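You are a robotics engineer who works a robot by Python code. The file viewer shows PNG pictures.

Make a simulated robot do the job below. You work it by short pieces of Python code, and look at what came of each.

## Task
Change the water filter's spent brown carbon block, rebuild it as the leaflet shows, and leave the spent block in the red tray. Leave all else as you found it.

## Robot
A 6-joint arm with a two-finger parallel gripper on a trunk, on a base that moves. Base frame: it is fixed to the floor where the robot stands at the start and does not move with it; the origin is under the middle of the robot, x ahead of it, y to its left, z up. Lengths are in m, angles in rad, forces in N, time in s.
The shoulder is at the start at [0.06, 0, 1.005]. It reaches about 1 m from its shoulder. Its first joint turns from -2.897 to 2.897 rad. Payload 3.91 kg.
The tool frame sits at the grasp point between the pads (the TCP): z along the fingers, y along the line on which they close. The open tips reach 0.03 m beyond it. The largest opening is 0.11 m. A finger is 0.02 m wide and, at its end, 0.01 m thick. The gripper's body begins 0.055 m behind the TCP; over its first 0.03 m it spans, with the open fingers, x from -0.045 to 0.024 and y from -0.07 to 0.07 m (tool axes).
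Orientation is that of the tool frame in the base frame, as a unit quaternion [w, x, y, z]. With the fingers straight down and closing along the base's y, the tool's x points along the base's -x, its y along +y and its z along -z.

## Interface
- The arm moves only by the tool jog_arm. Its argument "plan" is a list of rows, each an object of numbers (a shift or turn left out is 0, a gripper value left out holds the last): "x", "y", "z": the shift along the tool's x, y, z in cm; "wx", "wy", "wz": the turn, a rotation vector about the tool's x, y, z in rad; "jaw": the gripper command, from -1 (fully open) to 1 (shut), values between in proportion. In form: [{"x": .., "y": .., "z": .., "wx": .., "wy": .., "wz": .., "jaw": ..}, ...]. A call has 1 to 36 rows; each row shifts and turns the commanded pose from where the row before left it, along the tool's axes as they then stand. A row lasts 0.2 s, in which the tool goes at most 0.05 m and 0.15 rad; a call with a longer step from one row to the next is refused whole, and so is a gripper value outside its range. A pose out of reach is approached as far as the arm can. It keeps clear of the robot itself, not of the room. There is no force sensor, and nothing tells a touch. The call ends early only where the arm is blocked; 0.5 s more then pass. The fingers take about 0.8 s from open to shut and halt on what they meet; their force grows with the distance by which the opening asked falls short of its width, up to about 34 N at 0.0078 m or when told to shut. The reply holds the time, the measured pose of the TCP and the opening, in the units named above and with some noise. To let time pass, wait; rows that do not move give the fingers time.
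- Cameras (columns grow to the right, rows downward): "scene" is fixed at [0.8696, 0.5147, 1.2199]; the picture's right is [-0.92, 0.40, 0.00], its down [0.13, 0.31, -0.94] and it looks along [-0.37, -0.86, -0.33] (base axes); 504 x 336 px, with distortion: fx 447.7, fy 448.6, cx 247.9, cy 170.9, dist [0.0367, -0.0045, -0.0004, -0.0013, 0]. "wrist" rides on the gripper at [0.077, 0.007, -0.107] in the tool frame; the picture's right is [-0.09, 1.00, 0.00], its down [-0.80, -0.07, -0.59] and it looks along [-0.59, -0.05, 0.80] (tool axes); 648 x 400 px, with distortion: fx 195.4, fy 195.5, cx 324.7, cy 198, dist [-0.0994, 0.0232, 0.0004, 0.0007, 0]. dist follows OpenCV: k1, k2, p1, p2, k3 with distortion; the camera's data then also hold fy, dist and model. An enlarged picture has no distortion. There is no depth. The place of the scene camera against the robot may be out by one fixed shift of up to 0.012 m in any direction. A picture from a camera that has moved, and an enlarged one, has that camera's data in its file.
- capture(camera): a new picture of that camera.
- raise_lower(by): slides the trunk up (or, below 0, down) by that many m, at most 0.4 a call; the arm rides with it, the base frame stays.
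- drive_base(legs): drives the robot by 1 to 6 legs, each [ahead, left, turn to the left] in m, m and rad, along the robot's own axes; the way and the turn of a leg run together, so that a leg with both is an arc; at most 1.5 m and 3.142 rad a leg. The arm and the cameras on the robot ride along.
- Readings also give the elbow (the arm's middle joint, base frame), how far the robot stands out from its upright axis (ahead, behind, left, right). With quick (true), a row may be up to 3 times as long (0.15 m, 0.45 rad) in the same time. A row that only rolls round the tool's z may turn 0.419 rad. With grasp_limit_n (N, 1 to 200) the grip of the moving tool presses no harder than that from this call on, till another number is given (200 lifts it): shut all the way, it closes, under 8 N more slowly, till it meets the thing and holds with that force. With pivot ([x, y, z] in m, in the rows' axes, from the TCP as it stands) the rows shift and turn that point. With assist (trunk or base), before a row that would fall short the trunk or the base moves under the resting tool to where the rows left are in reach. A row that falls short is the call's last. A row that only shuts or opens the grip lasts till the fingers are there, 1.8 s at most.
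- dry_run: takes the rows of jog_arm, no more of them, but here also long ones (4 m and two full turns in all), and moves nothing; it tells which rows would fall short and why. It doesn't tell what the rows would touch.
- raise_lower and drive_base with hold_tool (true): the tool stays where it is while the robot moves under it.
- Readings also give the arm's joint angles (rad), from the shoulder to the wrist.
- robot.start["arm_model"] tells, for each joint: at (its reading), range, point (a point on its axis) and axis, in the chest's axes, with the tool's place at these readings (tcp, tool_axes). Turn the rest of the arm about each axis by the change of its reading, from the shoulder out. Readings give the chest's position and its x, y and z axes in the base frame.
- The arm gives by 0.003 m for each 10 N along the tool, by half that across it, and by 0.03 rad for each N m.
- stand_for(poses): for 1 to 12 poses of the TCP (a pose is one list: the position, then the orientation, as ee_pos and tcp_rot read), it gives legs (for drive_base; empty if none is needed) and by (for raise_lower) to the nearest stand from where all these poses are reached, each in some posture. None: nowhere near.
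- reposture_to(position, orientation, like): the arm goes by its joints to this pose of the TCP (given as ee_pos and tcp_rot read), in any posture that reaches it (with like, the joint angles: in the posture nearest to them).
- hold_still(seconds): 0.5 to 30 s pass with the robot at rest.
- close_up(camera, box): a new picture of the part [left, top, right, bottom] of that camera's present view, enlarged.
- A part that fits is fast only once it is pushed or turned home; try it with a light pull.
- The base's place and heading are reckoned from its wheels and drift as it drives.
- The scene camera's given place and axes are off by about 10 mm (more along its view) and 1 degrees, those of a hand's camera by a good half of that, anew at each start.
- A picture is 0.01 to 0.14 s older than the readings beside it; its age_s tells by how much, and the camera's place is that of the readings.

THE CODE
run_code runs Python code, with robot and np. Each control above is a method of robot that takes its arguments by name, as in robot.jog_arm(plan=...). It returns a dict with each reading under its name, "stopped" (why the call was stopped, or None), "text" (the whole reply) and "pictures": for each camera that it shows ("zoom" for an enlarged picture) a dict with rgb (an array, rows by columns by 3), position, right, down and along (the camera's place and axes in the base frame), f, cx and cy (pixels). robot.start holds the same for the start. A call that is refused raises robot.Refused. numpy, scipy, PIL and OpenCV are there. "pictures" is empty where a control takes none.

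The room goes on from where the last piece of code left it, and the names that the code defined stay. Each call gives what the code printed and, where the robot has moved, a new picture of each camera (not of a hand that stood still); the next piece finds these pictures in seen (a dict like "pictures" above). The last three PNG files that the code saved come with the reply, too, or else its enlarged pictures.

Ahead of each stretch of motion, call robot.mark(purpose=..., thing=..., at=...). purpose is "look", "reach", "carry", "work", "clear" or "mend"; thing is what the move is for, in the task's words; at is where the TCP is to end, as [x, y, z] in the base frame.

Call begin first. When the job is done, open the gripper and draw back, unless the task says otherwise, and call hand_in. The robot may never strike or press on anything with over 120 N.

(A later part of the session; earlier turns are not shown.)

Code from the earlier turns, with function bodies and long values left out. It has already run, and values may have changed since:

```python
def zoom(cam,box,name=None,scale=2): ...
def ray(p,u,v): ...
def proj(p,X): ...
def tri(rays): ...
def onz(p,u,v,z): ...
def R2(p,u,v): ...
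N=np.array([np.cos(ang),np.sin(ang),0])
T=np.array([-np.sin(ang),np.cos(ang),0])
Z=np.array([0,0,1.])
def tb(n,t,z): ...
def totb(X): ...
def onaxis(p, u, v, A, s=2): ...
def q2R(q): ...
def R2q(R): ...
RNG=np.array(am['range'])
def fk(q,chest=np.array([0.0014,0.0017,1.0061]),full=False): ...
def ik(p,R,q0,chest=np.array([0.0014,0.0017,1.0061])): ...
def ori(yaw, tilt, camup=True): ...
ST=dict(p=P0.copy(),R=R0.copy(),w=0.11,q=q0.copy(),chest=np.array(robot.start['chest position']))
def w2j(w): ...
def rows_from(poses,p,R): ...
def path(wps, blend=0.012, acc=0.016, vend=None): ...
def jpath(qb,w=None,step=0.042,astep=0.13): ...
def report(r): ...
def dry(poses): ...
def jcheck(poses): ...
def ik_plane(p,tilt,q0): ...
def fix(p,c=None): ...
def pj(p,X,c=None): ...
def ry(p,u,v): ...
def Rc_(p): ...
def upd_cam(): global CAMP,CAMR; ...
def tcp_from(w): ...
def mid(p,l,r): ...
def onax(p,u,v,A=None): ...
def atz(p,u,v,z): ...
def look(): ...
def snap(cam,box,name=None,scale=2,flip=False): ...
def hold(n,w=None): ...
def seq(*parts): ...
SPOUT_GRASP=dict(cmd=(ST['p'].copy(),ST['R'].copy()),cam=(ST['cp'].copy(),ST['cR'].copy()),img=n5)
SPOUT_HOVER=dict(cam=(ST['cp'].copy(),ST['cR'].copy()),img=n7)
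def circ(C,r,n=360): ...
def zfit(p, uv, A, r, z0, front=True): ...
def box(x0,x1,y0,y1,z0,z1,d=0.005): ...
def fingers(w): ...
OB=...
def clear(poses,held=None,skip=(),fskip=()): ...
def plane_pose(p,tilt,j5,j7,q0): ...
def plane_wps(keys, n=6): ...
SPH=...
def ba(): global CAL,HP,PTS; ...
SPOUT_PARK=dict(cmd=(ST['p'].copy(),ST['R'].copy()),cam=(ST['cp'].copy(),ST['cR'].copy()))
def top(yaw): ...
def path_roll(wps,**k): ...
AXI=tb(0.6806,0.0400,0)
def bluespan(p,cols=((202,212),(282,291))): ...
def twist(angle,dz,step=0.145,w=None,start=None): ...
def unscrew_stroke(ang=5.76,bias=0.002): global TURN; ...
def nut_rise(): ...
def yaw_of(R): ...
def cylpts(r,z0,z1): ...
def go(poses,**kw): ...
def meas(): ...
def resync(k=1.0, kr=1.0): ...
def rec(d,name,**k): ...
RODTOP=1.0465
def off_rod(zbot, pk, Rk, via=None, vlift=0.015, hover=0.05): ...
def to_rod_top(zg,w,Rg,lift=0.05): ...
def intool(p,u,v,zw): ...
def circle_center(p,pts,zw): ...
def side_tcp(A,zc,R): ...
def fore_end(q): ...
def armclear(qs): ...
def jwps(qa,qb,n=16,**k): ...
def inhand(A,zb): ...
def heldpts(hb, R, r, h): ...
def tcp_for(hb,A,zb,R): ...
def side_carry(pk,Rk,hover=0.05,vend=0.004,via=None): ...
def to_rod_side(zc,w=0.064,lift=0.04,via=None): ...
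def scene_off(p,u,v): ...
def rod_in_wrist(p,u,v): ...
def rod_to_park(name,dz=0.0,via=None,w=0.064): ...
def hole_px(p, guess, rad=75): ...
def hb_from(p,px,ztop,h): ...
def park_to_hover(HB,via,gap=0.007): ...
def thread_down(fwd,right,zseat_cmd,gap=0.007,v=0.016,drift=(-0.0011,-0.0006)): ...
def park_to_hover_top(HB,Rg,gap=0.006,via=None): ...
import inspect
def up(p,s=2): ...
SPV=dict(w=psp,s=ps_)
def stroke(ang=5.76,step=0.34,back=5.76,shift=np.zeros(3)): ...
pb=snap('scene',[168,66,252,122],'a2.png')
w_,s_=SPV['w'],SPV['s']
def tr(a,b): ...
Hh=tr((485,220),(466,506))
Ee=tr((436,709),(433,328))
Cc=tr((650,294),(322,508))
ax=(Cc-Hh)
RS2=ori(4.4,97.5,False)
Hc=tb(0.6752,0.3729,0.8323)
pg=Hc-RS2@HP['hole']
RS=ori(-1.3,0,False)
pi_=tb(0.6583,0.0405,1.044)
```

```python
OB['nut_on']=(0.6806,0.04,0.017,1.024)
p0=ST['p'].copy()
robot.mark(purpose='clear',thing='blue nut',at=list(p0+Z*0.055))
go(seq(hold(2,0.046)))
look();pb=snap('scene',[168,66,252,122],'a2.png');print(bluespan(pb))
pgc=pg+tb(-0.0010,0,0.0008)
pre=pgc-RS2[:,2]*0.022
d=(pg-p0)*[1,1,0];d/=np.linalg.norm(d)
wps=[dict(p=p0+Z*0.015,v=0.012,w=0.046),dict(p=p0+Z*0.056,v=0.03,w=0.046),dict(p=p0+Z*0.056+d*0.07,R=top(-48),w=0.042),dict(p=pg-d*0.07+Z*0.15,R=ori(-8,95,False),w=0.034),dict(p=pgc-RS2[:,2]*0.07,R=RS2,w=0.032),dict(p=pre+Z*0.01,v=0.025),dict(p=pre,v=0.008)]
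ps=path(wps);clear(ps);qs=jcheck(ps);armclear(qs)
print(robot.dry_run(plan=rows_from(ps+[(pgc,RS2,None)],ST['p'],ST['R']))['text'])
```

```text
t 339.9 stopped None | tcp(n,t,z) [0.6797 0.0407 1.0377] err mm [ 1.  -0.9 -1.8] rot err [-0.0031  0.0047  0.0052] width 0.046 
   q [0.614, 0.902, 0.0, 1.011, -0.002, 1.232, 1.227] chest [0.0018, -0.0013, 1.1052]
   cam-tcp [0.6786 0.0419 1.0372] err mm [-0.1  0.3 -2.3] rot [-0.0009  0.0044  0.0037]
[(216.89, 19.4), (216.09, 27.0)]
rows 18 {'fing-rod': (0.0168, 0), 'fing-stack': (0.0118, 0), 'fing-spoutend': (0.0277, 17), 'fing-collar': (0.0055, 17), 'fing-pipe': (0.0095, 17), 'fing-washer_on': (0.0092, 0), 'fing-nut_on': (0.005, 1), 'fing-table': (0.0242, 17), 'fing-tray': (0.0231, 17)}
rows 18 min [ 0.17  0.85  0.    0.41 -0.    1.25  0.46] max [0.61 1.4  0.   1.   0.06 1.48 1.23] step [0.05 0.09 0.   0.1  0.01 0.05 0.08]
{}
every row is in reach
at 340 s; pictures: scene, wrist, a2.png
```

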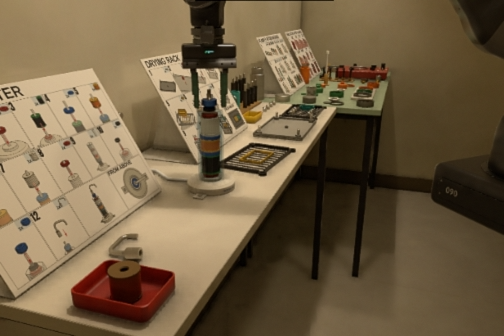

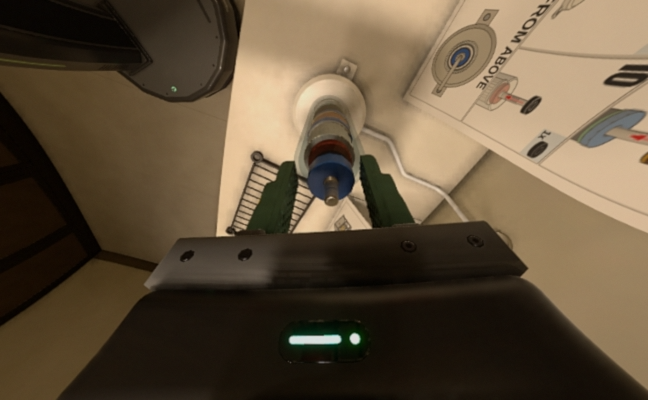

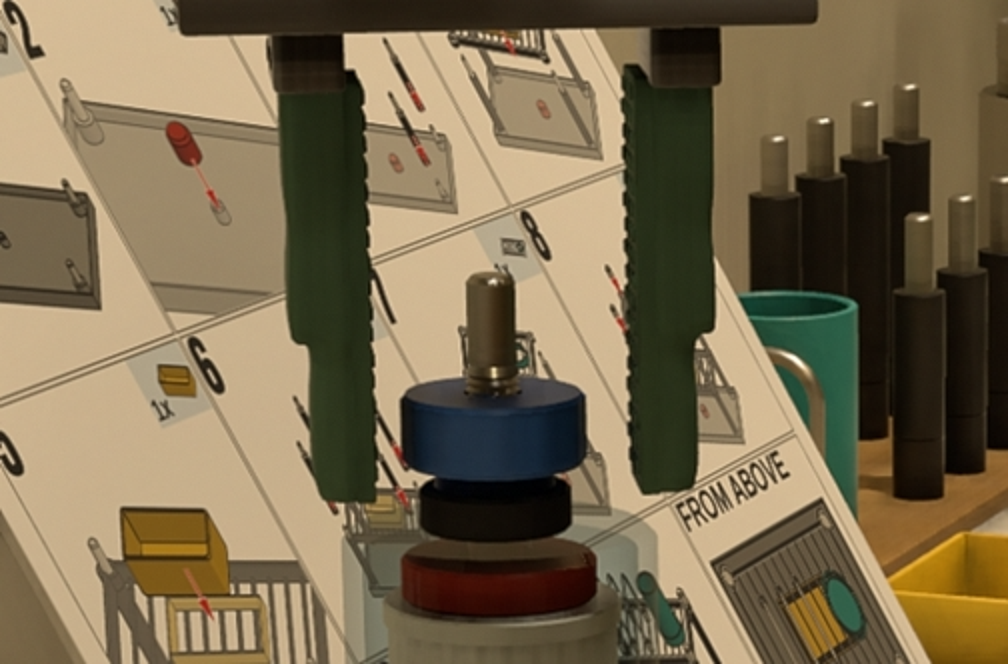

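```python
robot.mark(purpose='reach',thing='spout',at=list(pgc))
go(ps);look()
pa=snap('wrist',[230,110,390,220],'a1.png')
pb=snap('scene',[84,204,180,268],'a2.png')
```

```text
t 343.9 stopped None | tcp(n,t,z) [0.69   0.3745 0.8761] err mm [-1.7  0.2  0.6] rot err [-0.0027  0.003   0.0015] width 0.0326 
   q [0.169, 1.4, 0.0, 0.436, 0.058, 1.426, 0.461] chest [0.0026, -0.0005, 1.1054]
   cam-tcp [0.6902 0.374  0.877 ] err mm [-1.4 -0.2  1.5] rot [-0.0043  0.0026  0.0017]
at 344 s; pictures: scene, wrist, a1.png, a2.png
```

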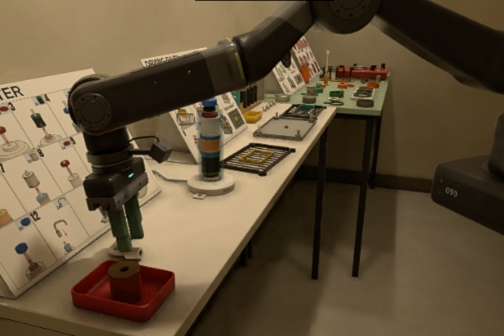

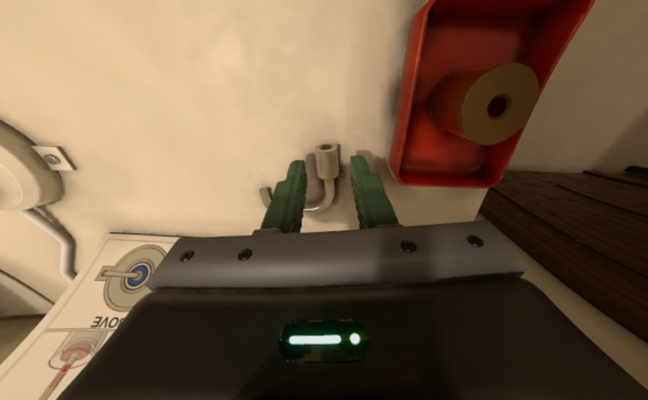

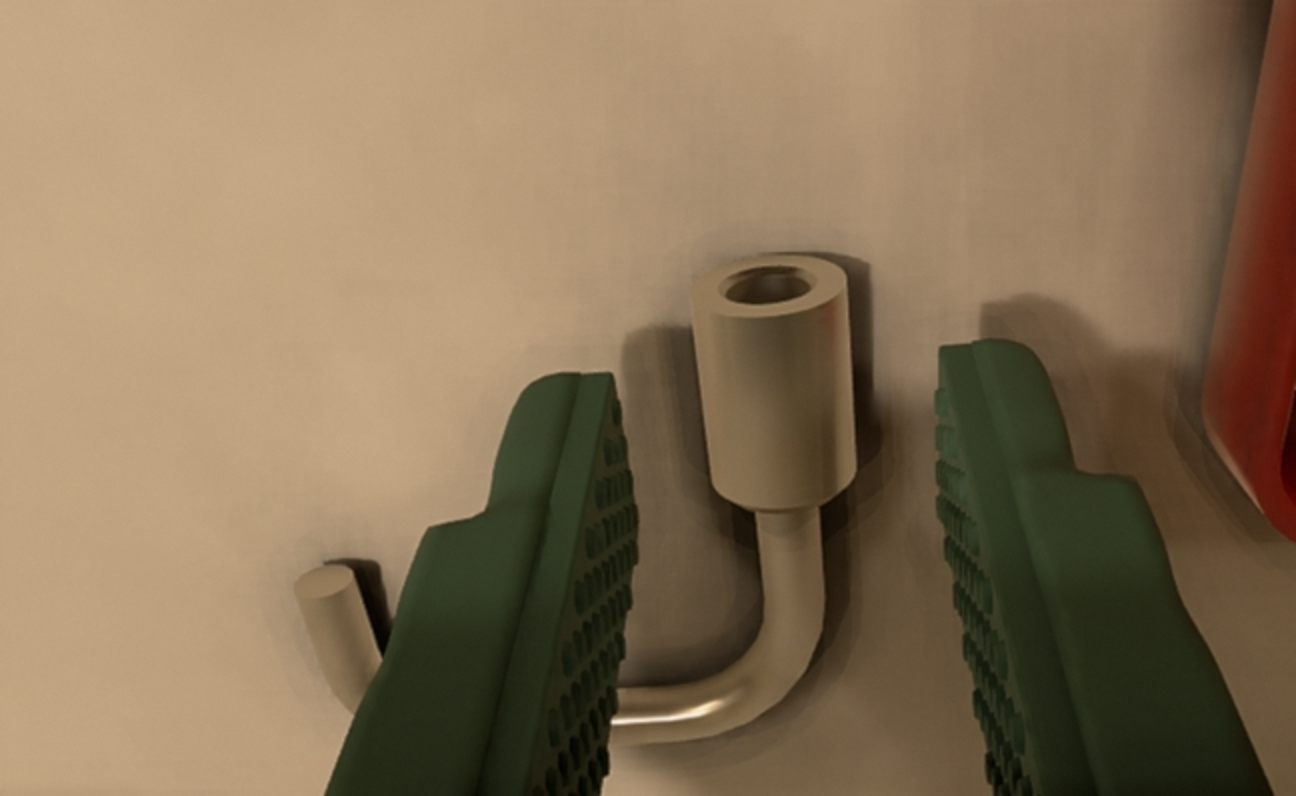

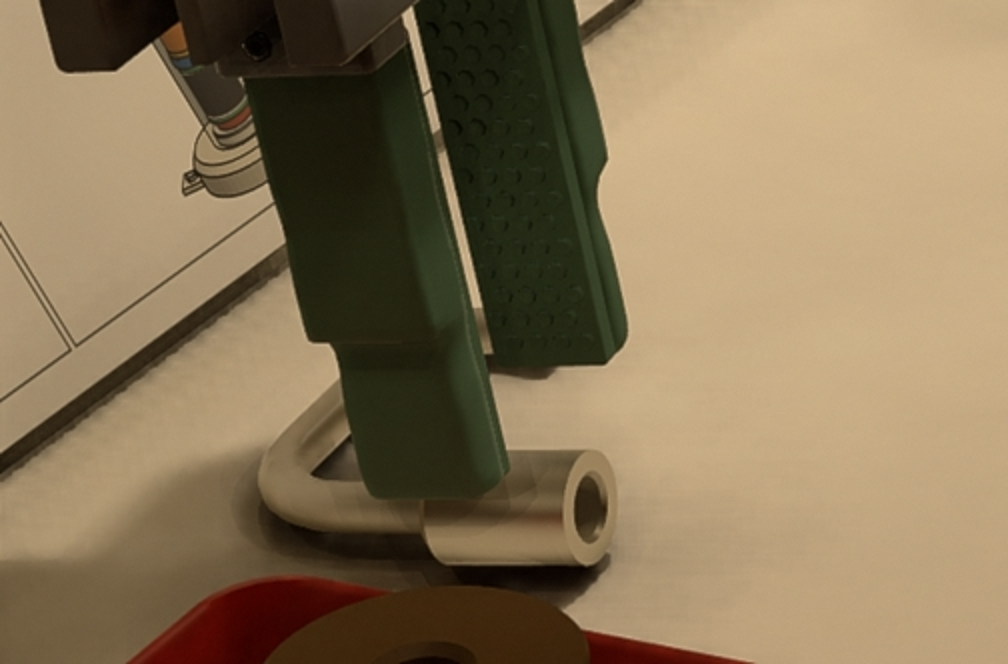

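```python
def tl(p,X): return (p['tR'].T@(X-p['tp'])).round(4)
H2,e=tri([ry(pa,769,286),ry(s_,466,506),ry(w_,485,220)]);print(totb(H2),e,tl(pa,H2))
E2,e=tri([ry(pa,324,582),ry(s_,433,328),ry(w_,436,709)]);print(totb(E2),e,tl(pa,E2))
C2,e=tri([ry(pa,784,468),ry(s_,322,508),ry(w_,650,294)]);print(totb(C2),e,tl(pa,C2))
for nm,px,z in (('H',(769,286),0.8322),('C',(784,470),0.8291),('pipe',(794,590),0.8272),('E',(324,582),0.8274)):
    X=atz(pa,*px,z);print(nm,totb(X).round(4),tl(pa,X))
```

```text
[0.67472771 0.37276668 0.83213397] [np.float64(0.0008449198908196847), np.float64(0.0001930455756362837), np.float64(0.0009579707257326899)] [0.0094 0.0002 0.0465]
[0.71520394 0.31311398 0.82690494] [np.float64(0.0006999784706224023), np.float64(0.000149970434998091), np.float64(0.0006763410204704886)] [-0.0267 -0.0625  0.0472]
[0.69939177 0.37468759 0.82868745] [np.float64(0.0017004349976980449), np.float64(0.00035747672303236306), np.float64(0.0016980946878247802)] [-0.0155  0.0002  0.0467]
H [0.6739 0.3725 0.8322] [ 0.0103 -0.0001  0.0466]
C [0.6977 0.3742 0.8291] [-0.0138 -0.0002  0.0465]
pipe [0.7156 0.3755 0.8272] [-0.0318 -0.0003  0.046 ]
E [0.7144 0.3128 0.8274] [-0.0258 -0.0627  0.0468]
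at 344 s; pictures: none, as the robot has not moved
```

```python
p0=ST['p'].copy();p1=p0+RS2@np.array([-0.0016,0,0.0228])
go(path([dict(p=p0+(p1-p0)*0.7,v=0.008),dict(p=p1,v=0.004)],blend=0.001));look()
pa=snap('wrist',[230,110,390,220],'a1.png')
pb=snap('scene',[84,204,180,268],'a2.png')
```

```text
t 345.1 stopped None | tcp(n,t,z) [0.6912 0.3741 0.8523] err mm [ 1.  -0.  -0.4] rot err [-0.0053  0.0041  0.0016] width 0.0326 
   q [0.169, 1.435, 0.0, 0.431, 0.058, 1.398, 0.459] chest [0.0026, -0.0005, 1.1053]
   cam-tcp [0.6913 0.3739 0.8522] err mm [ 1.  -0.3 -0.5] rot [-0.0034  0.0022  0.0012]
at 345 s; pictures: scene, wrist, a1.png, a2.png
```

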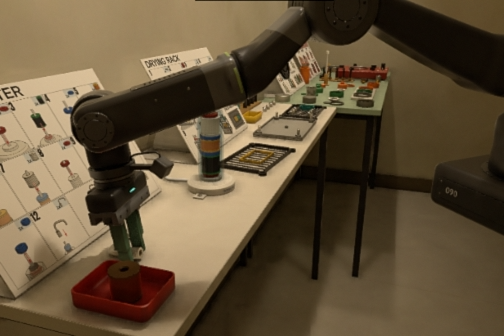

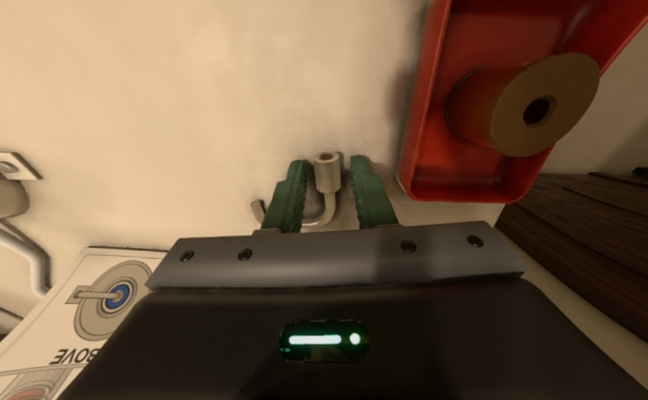

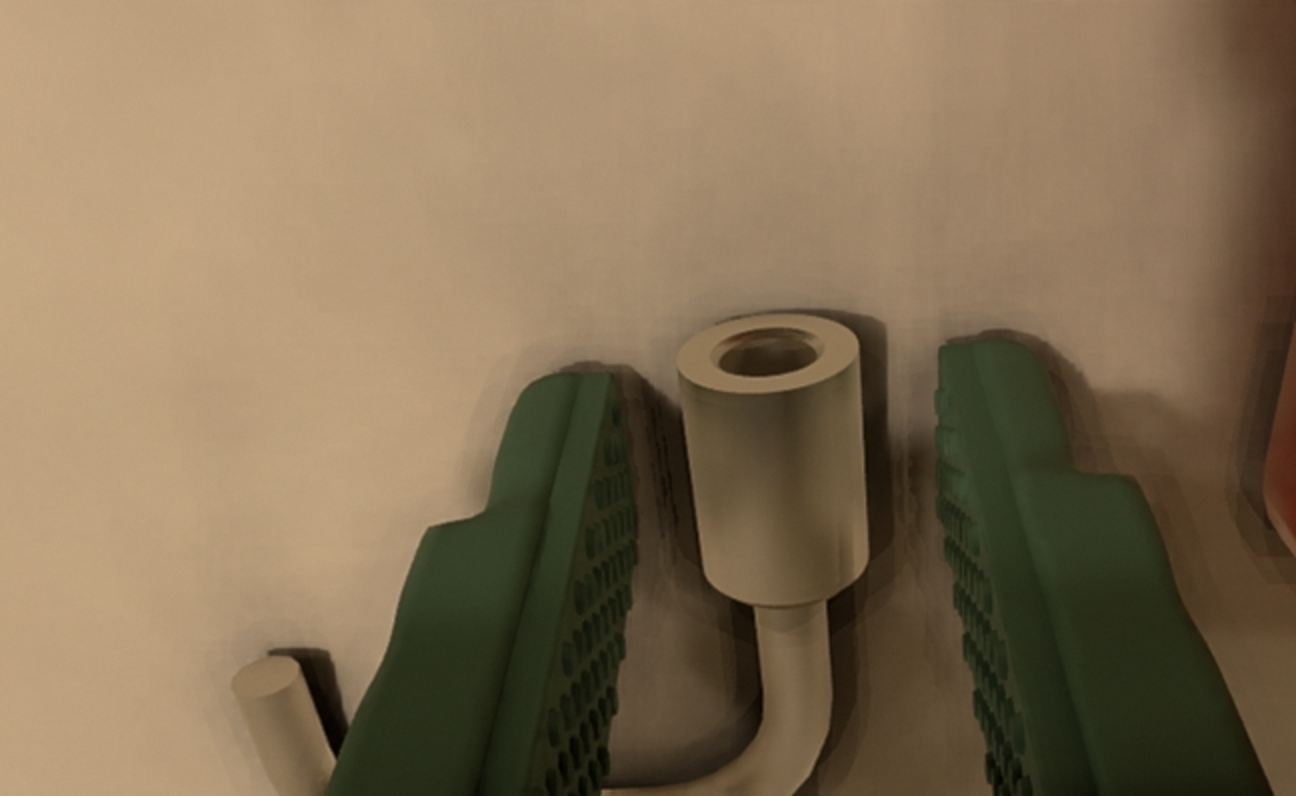

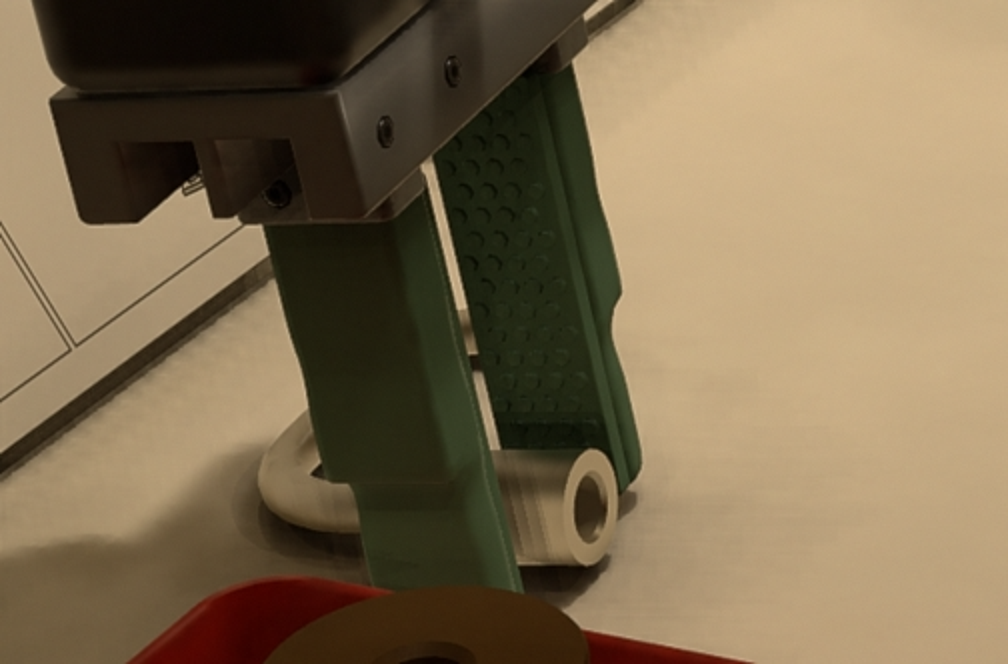

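```python
go(seq(hold(2,0.0)));look()
pa=snap('wrist',[230,110,390,220],'a1.png')
pb=snap('scene',[84,204,180,268],'a2.png')
up(SPOUT_HOVER['img']).save('a3.png')
```

```text
t 346.1 stopped None | tcp(n,t,z) [0.6897 0.3736 0.8523] err mm [-0.6 -0.6 -0.4] rot err [-0.0014 -0.0051  0.0014] width 0.0168 
   q [0.169, 1.426, 0.0, 0.447, 0.058, 1.381, 0.459] chest [0.0026, -0.0005, 1.1054]
   cam-tcp [0.6891 0.3735 0.8548] err mm [-1.1 -0.6  2. ] rot [-0.0013 -0.0037  0.0006]
at 346 s; pictures: scene, wrist, a1.png, a2.png, a3.png
```

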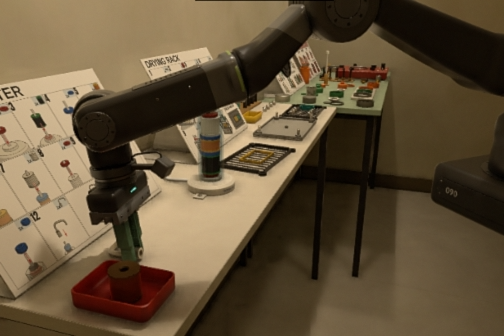

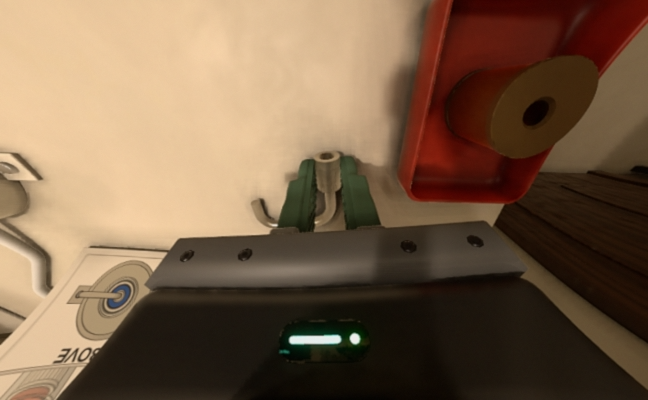

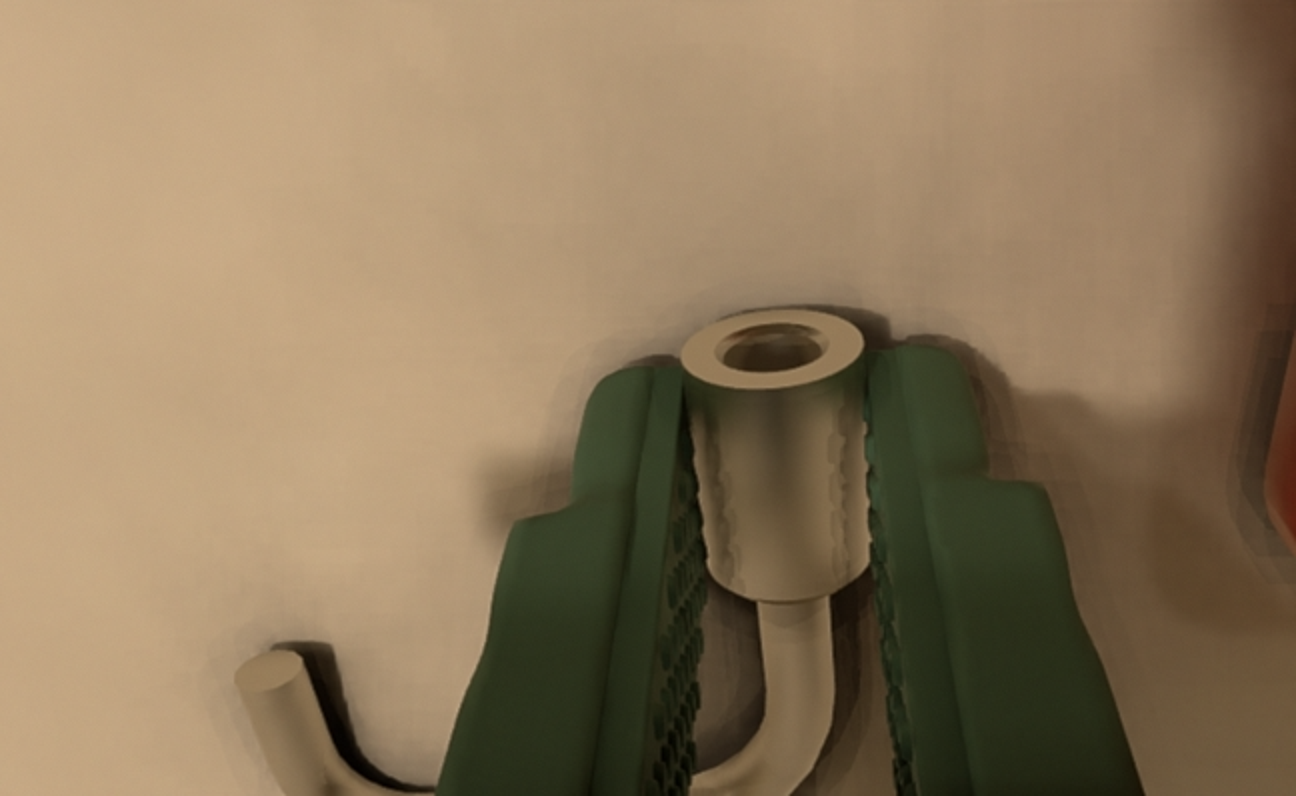

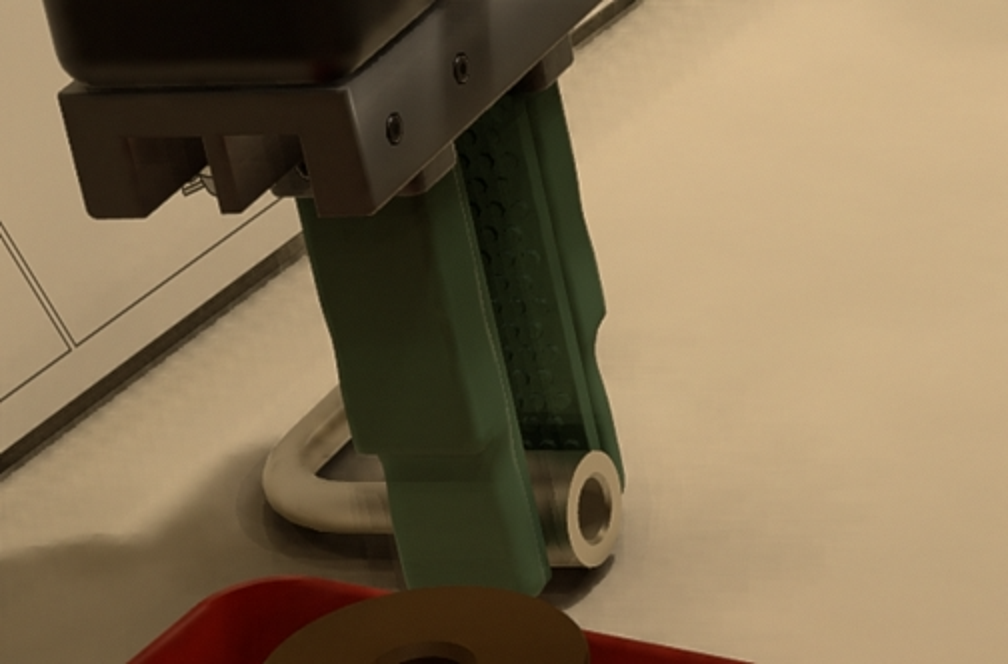

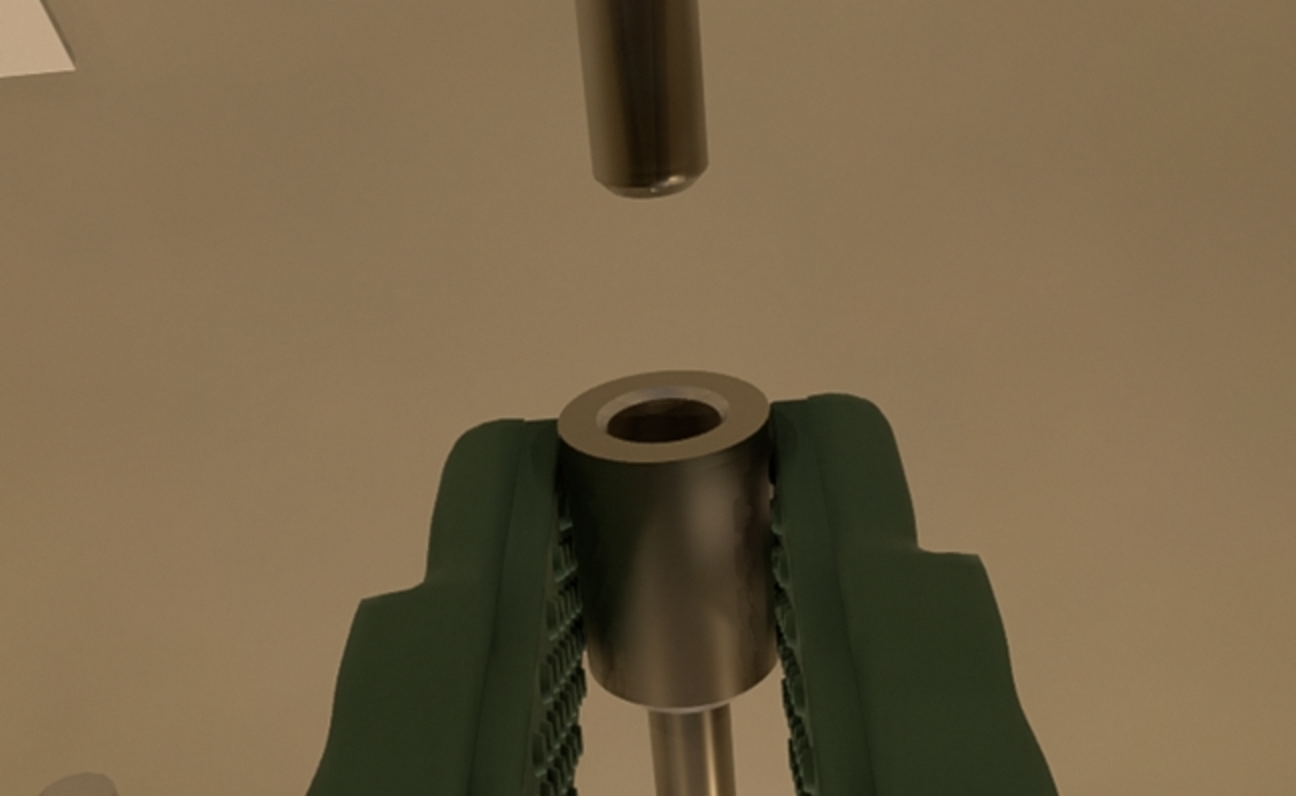

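```python
pm,Rm=meas()
for nm,px,z in (('H',(772,349),0.8322),('E',(270,671),0.8274)):
    X=atz(pa,*px,z);print(nm,totb(X).round(4),tl(pa,X),(Rm.T@(X-pm)).round(4))
HP2=dict(hole=np.array([0.0130,0.0002,0.0232]))
for k in ('spoutend','collar','pipe'):OB.pop(k)
ph=tcp_for(HP2['hole'],AXI,RODTOP+0.006,RS);print('hover',totb(ph))
qh,e=ik(ph,RS,np.array([0.55,0.86,0,1.81,0.22,-1.11,-0.1]),ST['chest']);print(qh.round(3))
p0=ST['p'].copy();q0=ST['q'].copy()
keys=[(p0+Z*0.04-N*0.002,97,0.05,0.455),(tb(0.675,0.35,0.98),72,0,0.36),(tb(0.665,0.27,1.06),42,0,0.2),(tb(0.657,0.18,1.095),14,0.0,0.04),(tb(0.657,0.10,1.098),2,0.12,-0.06)]
w1=[dict(p=p0+Z*0.006,v=0.005),dict(p=keys[0][0],v=0.025)]+plane_wps(keys)+[dict(p=ph+Z*0.025+T*0.008,R=RS,v=0.03),dict(p=ph+Z*0.012,v=0.015),dict(p=ph,v=0.006)]
ps=path(w1);clear(ps,held=SPH);qs=jcheck(ps);armclear(qs)
for (p,R,w),q in zip(ps,qs):print(totb(p).round(3),q.round(2))
print(robot.dry_run(plan=rows_from(ps,ST['p'],ST['R']))['text'])
```

```text
H [0.6735 0.3727 0.8322] [0.0126 0.0005 0.0244] [0.0131 0.0005 0.0232]
E [0.7142 0.3125 0.8274] [-0.0236 -0.0627  0.0247] [-0.0231 -0.0627  0.0235]
hover [0.65740143 0.0403264  1.0655    ]
[ 0.55   0.883  0.     1.807  0.214 -1.128 -0.094]
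rows 23 {'fing-rod': (0.01, 22), 'fing-table': (0.0029, 0), 'fing-tray': (0.0265, 0), 'held-rod': (0.0075, 22), 'held-nut_on': (0.0295, 22), 'held-table': (-0.0066, 0), 'held-leaf': (0.0181, 0)}
rows 23 min [ 0.16  0.7   0.    0.44 -0.01 -1.13 -0.11] max [0.55 1.43 0.   1.82 0.23 1.4  0.46] step [0.04 0.11 0.   0.17 0.07 0.18 0.06]
{}
[0.69  0.374 0.857] [0.17 1.43 0.   0.44 0.06 1.39 0.46]
[0.69  0.374 0.868] [0.17 1.41 0.   0.45 0.06 1.4  0.46]
[0.688 0.374 0.889] [0.17 1.37 0.   0.48 0.06 1.4  0.46]
[0.686 0.369 0.91 ] [0.16 1.28 0.   0.61 0.04 1.29 0.44]
[0.682 0.363 0.934] [0.17 1.17 0.   0.78 0.03 1.11 0.41]
[0.678 0.356 0.958] [0.17 1.08 0.   0.92 0.01 0.94 0.38]
[0.675 0.348 0.981] [0.17 0.99 0.   1.05 0.   0.78 0.36]
[0.672 0.33  1.   ] [ 0.19  0.92  0.    1.18 -0.    0.6   0.32]
[0.67  0.311 1.019] [ 0.21  0.85  0.    1.29 -0.    0.44  0.28]
[0.668 0.293 1.037] [ 0.24  0.79  0.    1.39 -0.    0.27  0.25]
[0.666 0.274 1.055] [ 0.26  0.74  0.    1.48 -0.01  0.1   0.22]
[0.663 0.253 1.067] [ 0.29  0.72  0.    1.56  0.01 -0.07  0.16]
[0.662 0.231 1.075] [ 0.32  0.71  0.    1.64  0.   -0.25  0.13]
[0.66  0.209 1.084] [ 0.35  0.7   0.    1.71  0.   -0.43  0.09]
[0.658 0.188 1.092] [ 0.38  0.71  0.    1.76  0.   -0.61  0.05]
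[0.657 0.157 1.096] [ 0.42  0.74  0.    1.79  0.04 -0.77  0.01]
[0.657 0.123 1.097] [ 0.46  0.76  0.    1.81  0.09 -0.91 -0.03]
[0.657 0.092 1.097] [ 0.49  0.79  0.    1.82  0.14 -1.01 -0.07]
[0.657 0.064 1.092] [ 0.52  0.81  0.    1.81  0.21 -1.05 -0.1 ]
[0.657 0.048 1.085] [ 0.54  0.83  0.    1.81  0.23 -1.08 -0.11]
[0.657 0.043 1.076] [ 0.55  0.86  0.    1.81  0.22 -1.1  -0.1 ]
[0.657 0.041 1.071] [ 0.55  0.87  0.    1.81  0.22 -1.12 -0.1 ]
[0.657 0.04  1.066] [ 0.55  0.88  0.    1.81  0.21 -1.13 -0.09]
every row is in reach
at 346 s; pictures: scene, wrist
```

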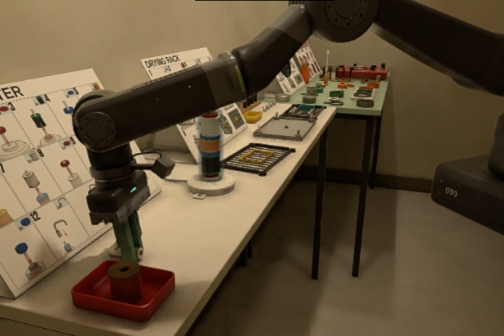

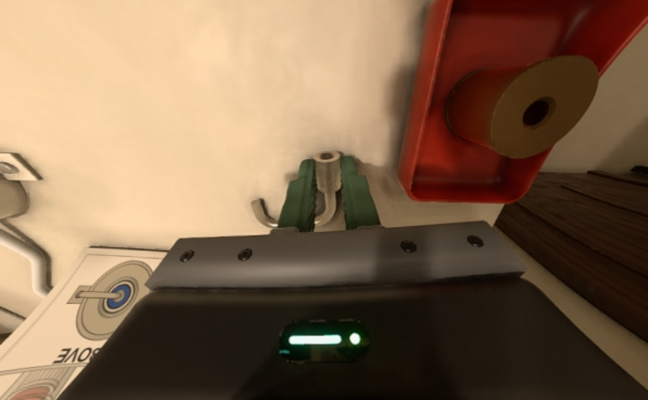

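```python
robot.mark(purpose='carry',thing='spout',at=list(ph*[1,1,0]+Z*1.045))
go(ps);look()
pa=snap('wrist',[260,110,390,205],'a1.png')
pb=snap('scene',[168,56,252,112],'a2.png')
```

```text
t 351.1 stopped None | tcp(n,t,z) [0.6571 0.04   1.0634] err mm [-0.3 -0.4 -2.1] rot err [0.    0.    0.002] width 0.0168 
   q [0.553, 0.883, 0.0, 1.806, 0.206, -1.127, -0.089] chest [0.0012, -0.0013, 1.1047]
   cam-tcp [0.6583 0.0384 1.0637] err mm [ 0.9 -1.9 -1.8] rot [0.0005 0.0017 0.0032]
at 351 s; pictures: scene, wrist, a1.png, a2.png
```

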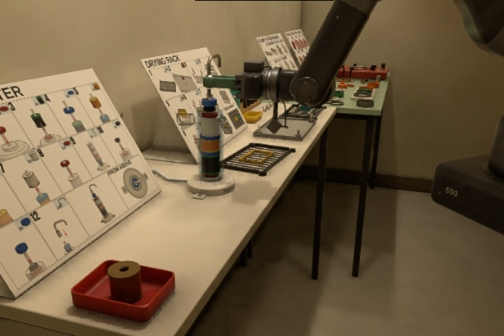

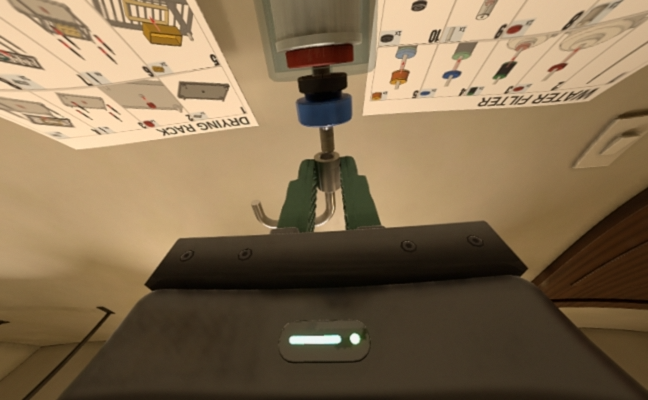

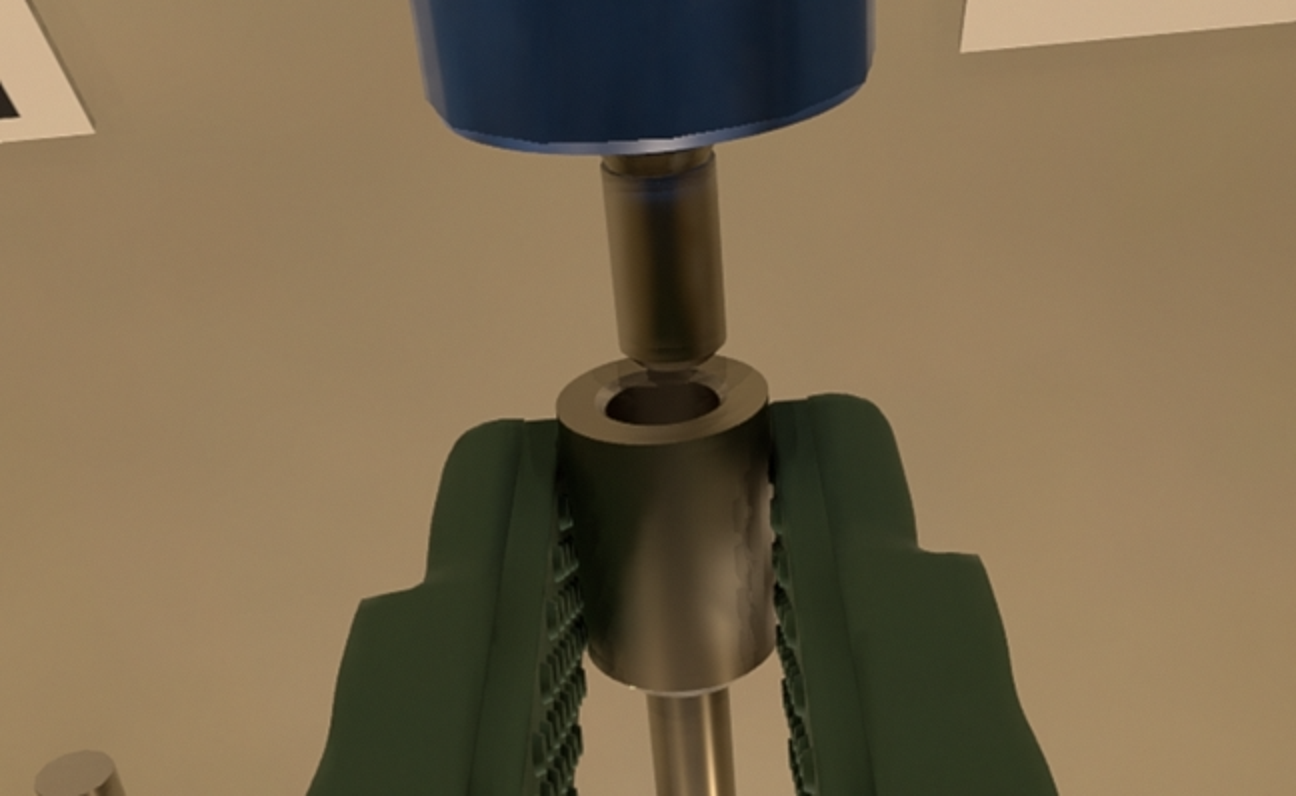

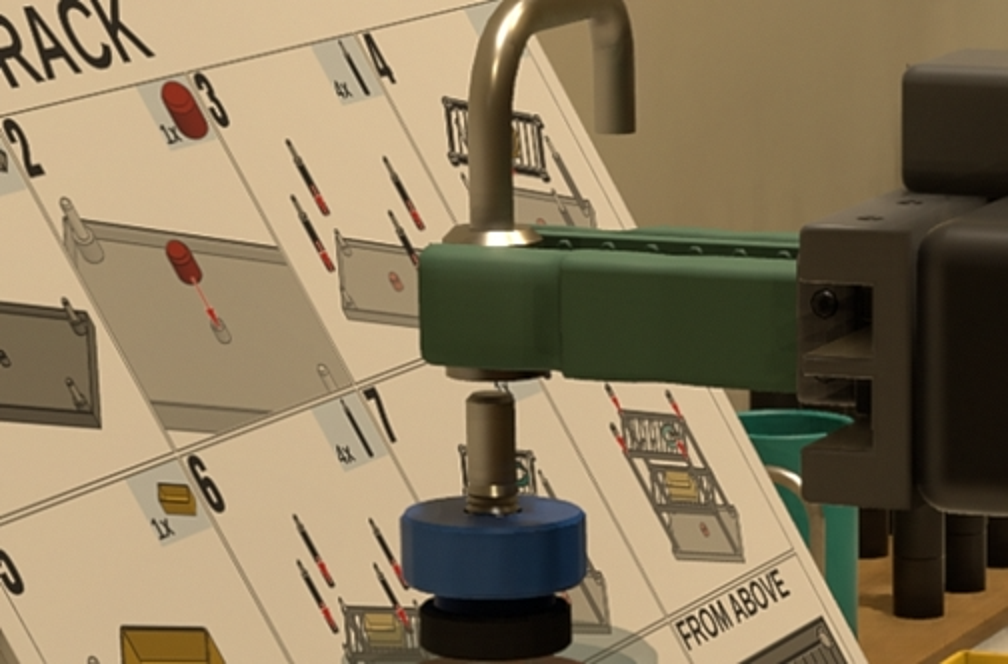

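```python
p0=ST['p'].copy()
go(path([dict(p=p0+tb(0.0006,0.0011,-0.002),v=0.003)],blend=0.001));look()
pa=snap('wrist',[260,110,390,205],'a1.png')
pb=snap('scene',[168,56,252,112],'a2.png')
```

```text
t 351.6 stopped None | tcp(n,t,z) [0.6582 0.0406 1.0632] err mm [ 0.2 -0.8 -0.3] rot err [0.0008 0.0018 0.0064] width 0.0168 
   q [0.552, 0.888, 0.0, 1.801, 0.208, -1.127, -0.089] chest [0.0012, -0.0013, 1.1047]
   cam-tcp [0.659  0.0399 1.0623] err mm [ 1.  -1.5 -1.2] rot [0.0009 0.0002 0.0044]
at 352 s; pictures: scene, wrist, a1.png, a2.png
```

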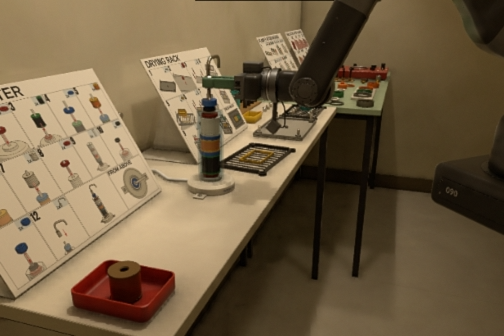

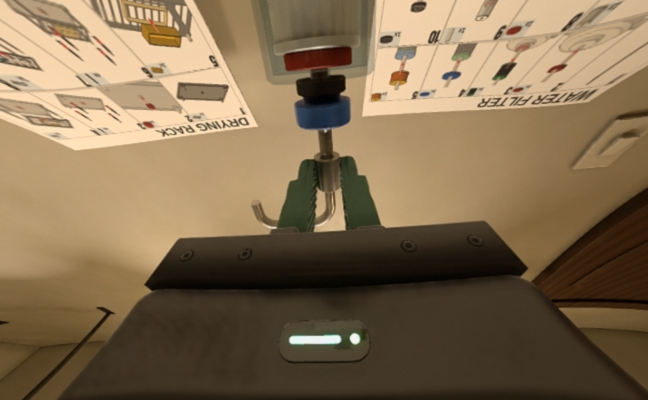

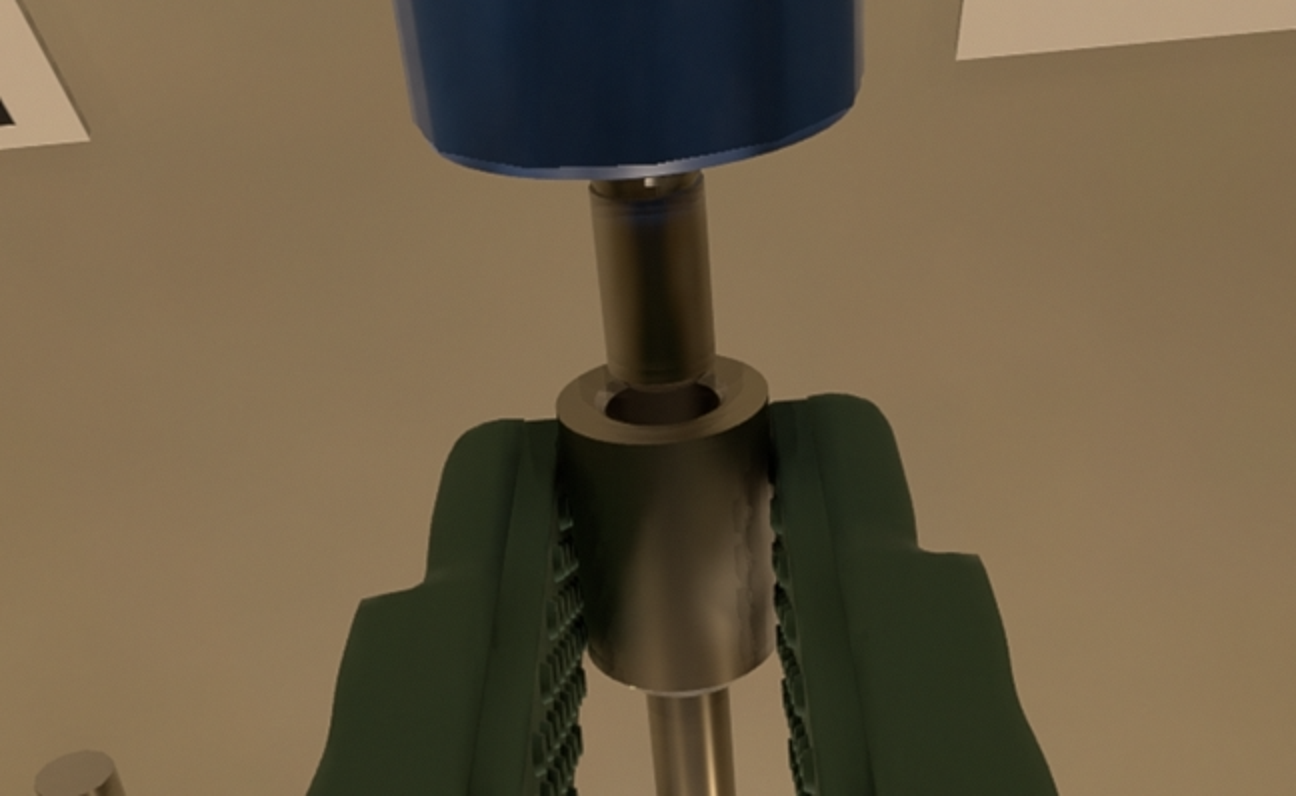

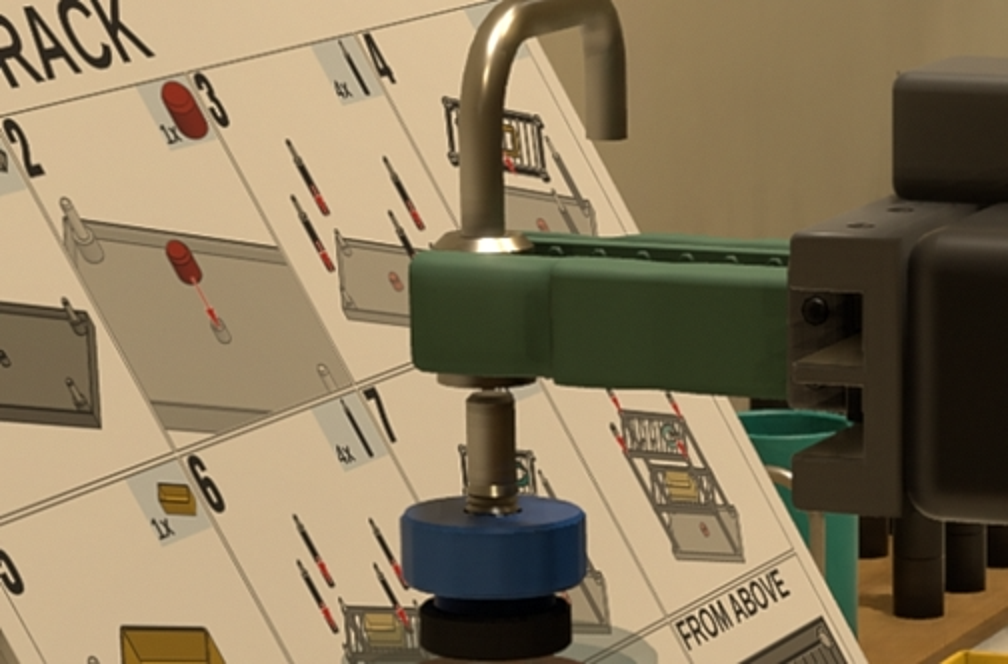

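```python
p0=ST['p'].copy();pz=(p0+tb(-0.0002,0,0))*[1,1,0]
robot.mark(purpose='work',thing='spout',at=list(pz+Z*1.046))
go(path([dict(p=pz+Z*1.0455,v=0.0035)],blend=0.001));look()
pa=snap('wrist',[260,110,390,205],'a1.png')
pb=snap('scene',[168,56,252,112],'a2.png')
up(SPOUT_GRASP['img']).save('a3.png')
```

```text
t 353.2 stopped None | tcp(n,t,z) [0.6579 0.041  1.0472] err mm [ 0.  -0.4  1.7] rot err [ 0.001  -0.0027  0.0056] width 0.0168 
   q [0.55, 0.934, 0.0, 1.796, 0.206, -1.171, -0.082] chest [-0.0003, -0.0006, 1.1053]
   cam-tcp [0.6573 0.041  1.0451] err mm [-0.5 -0.5 -0.4] rot [ 0.0002 -0.0041  0.0051]
at 353 s; pictures: scene, wrist, a1.png, a2.png, a3.png
```

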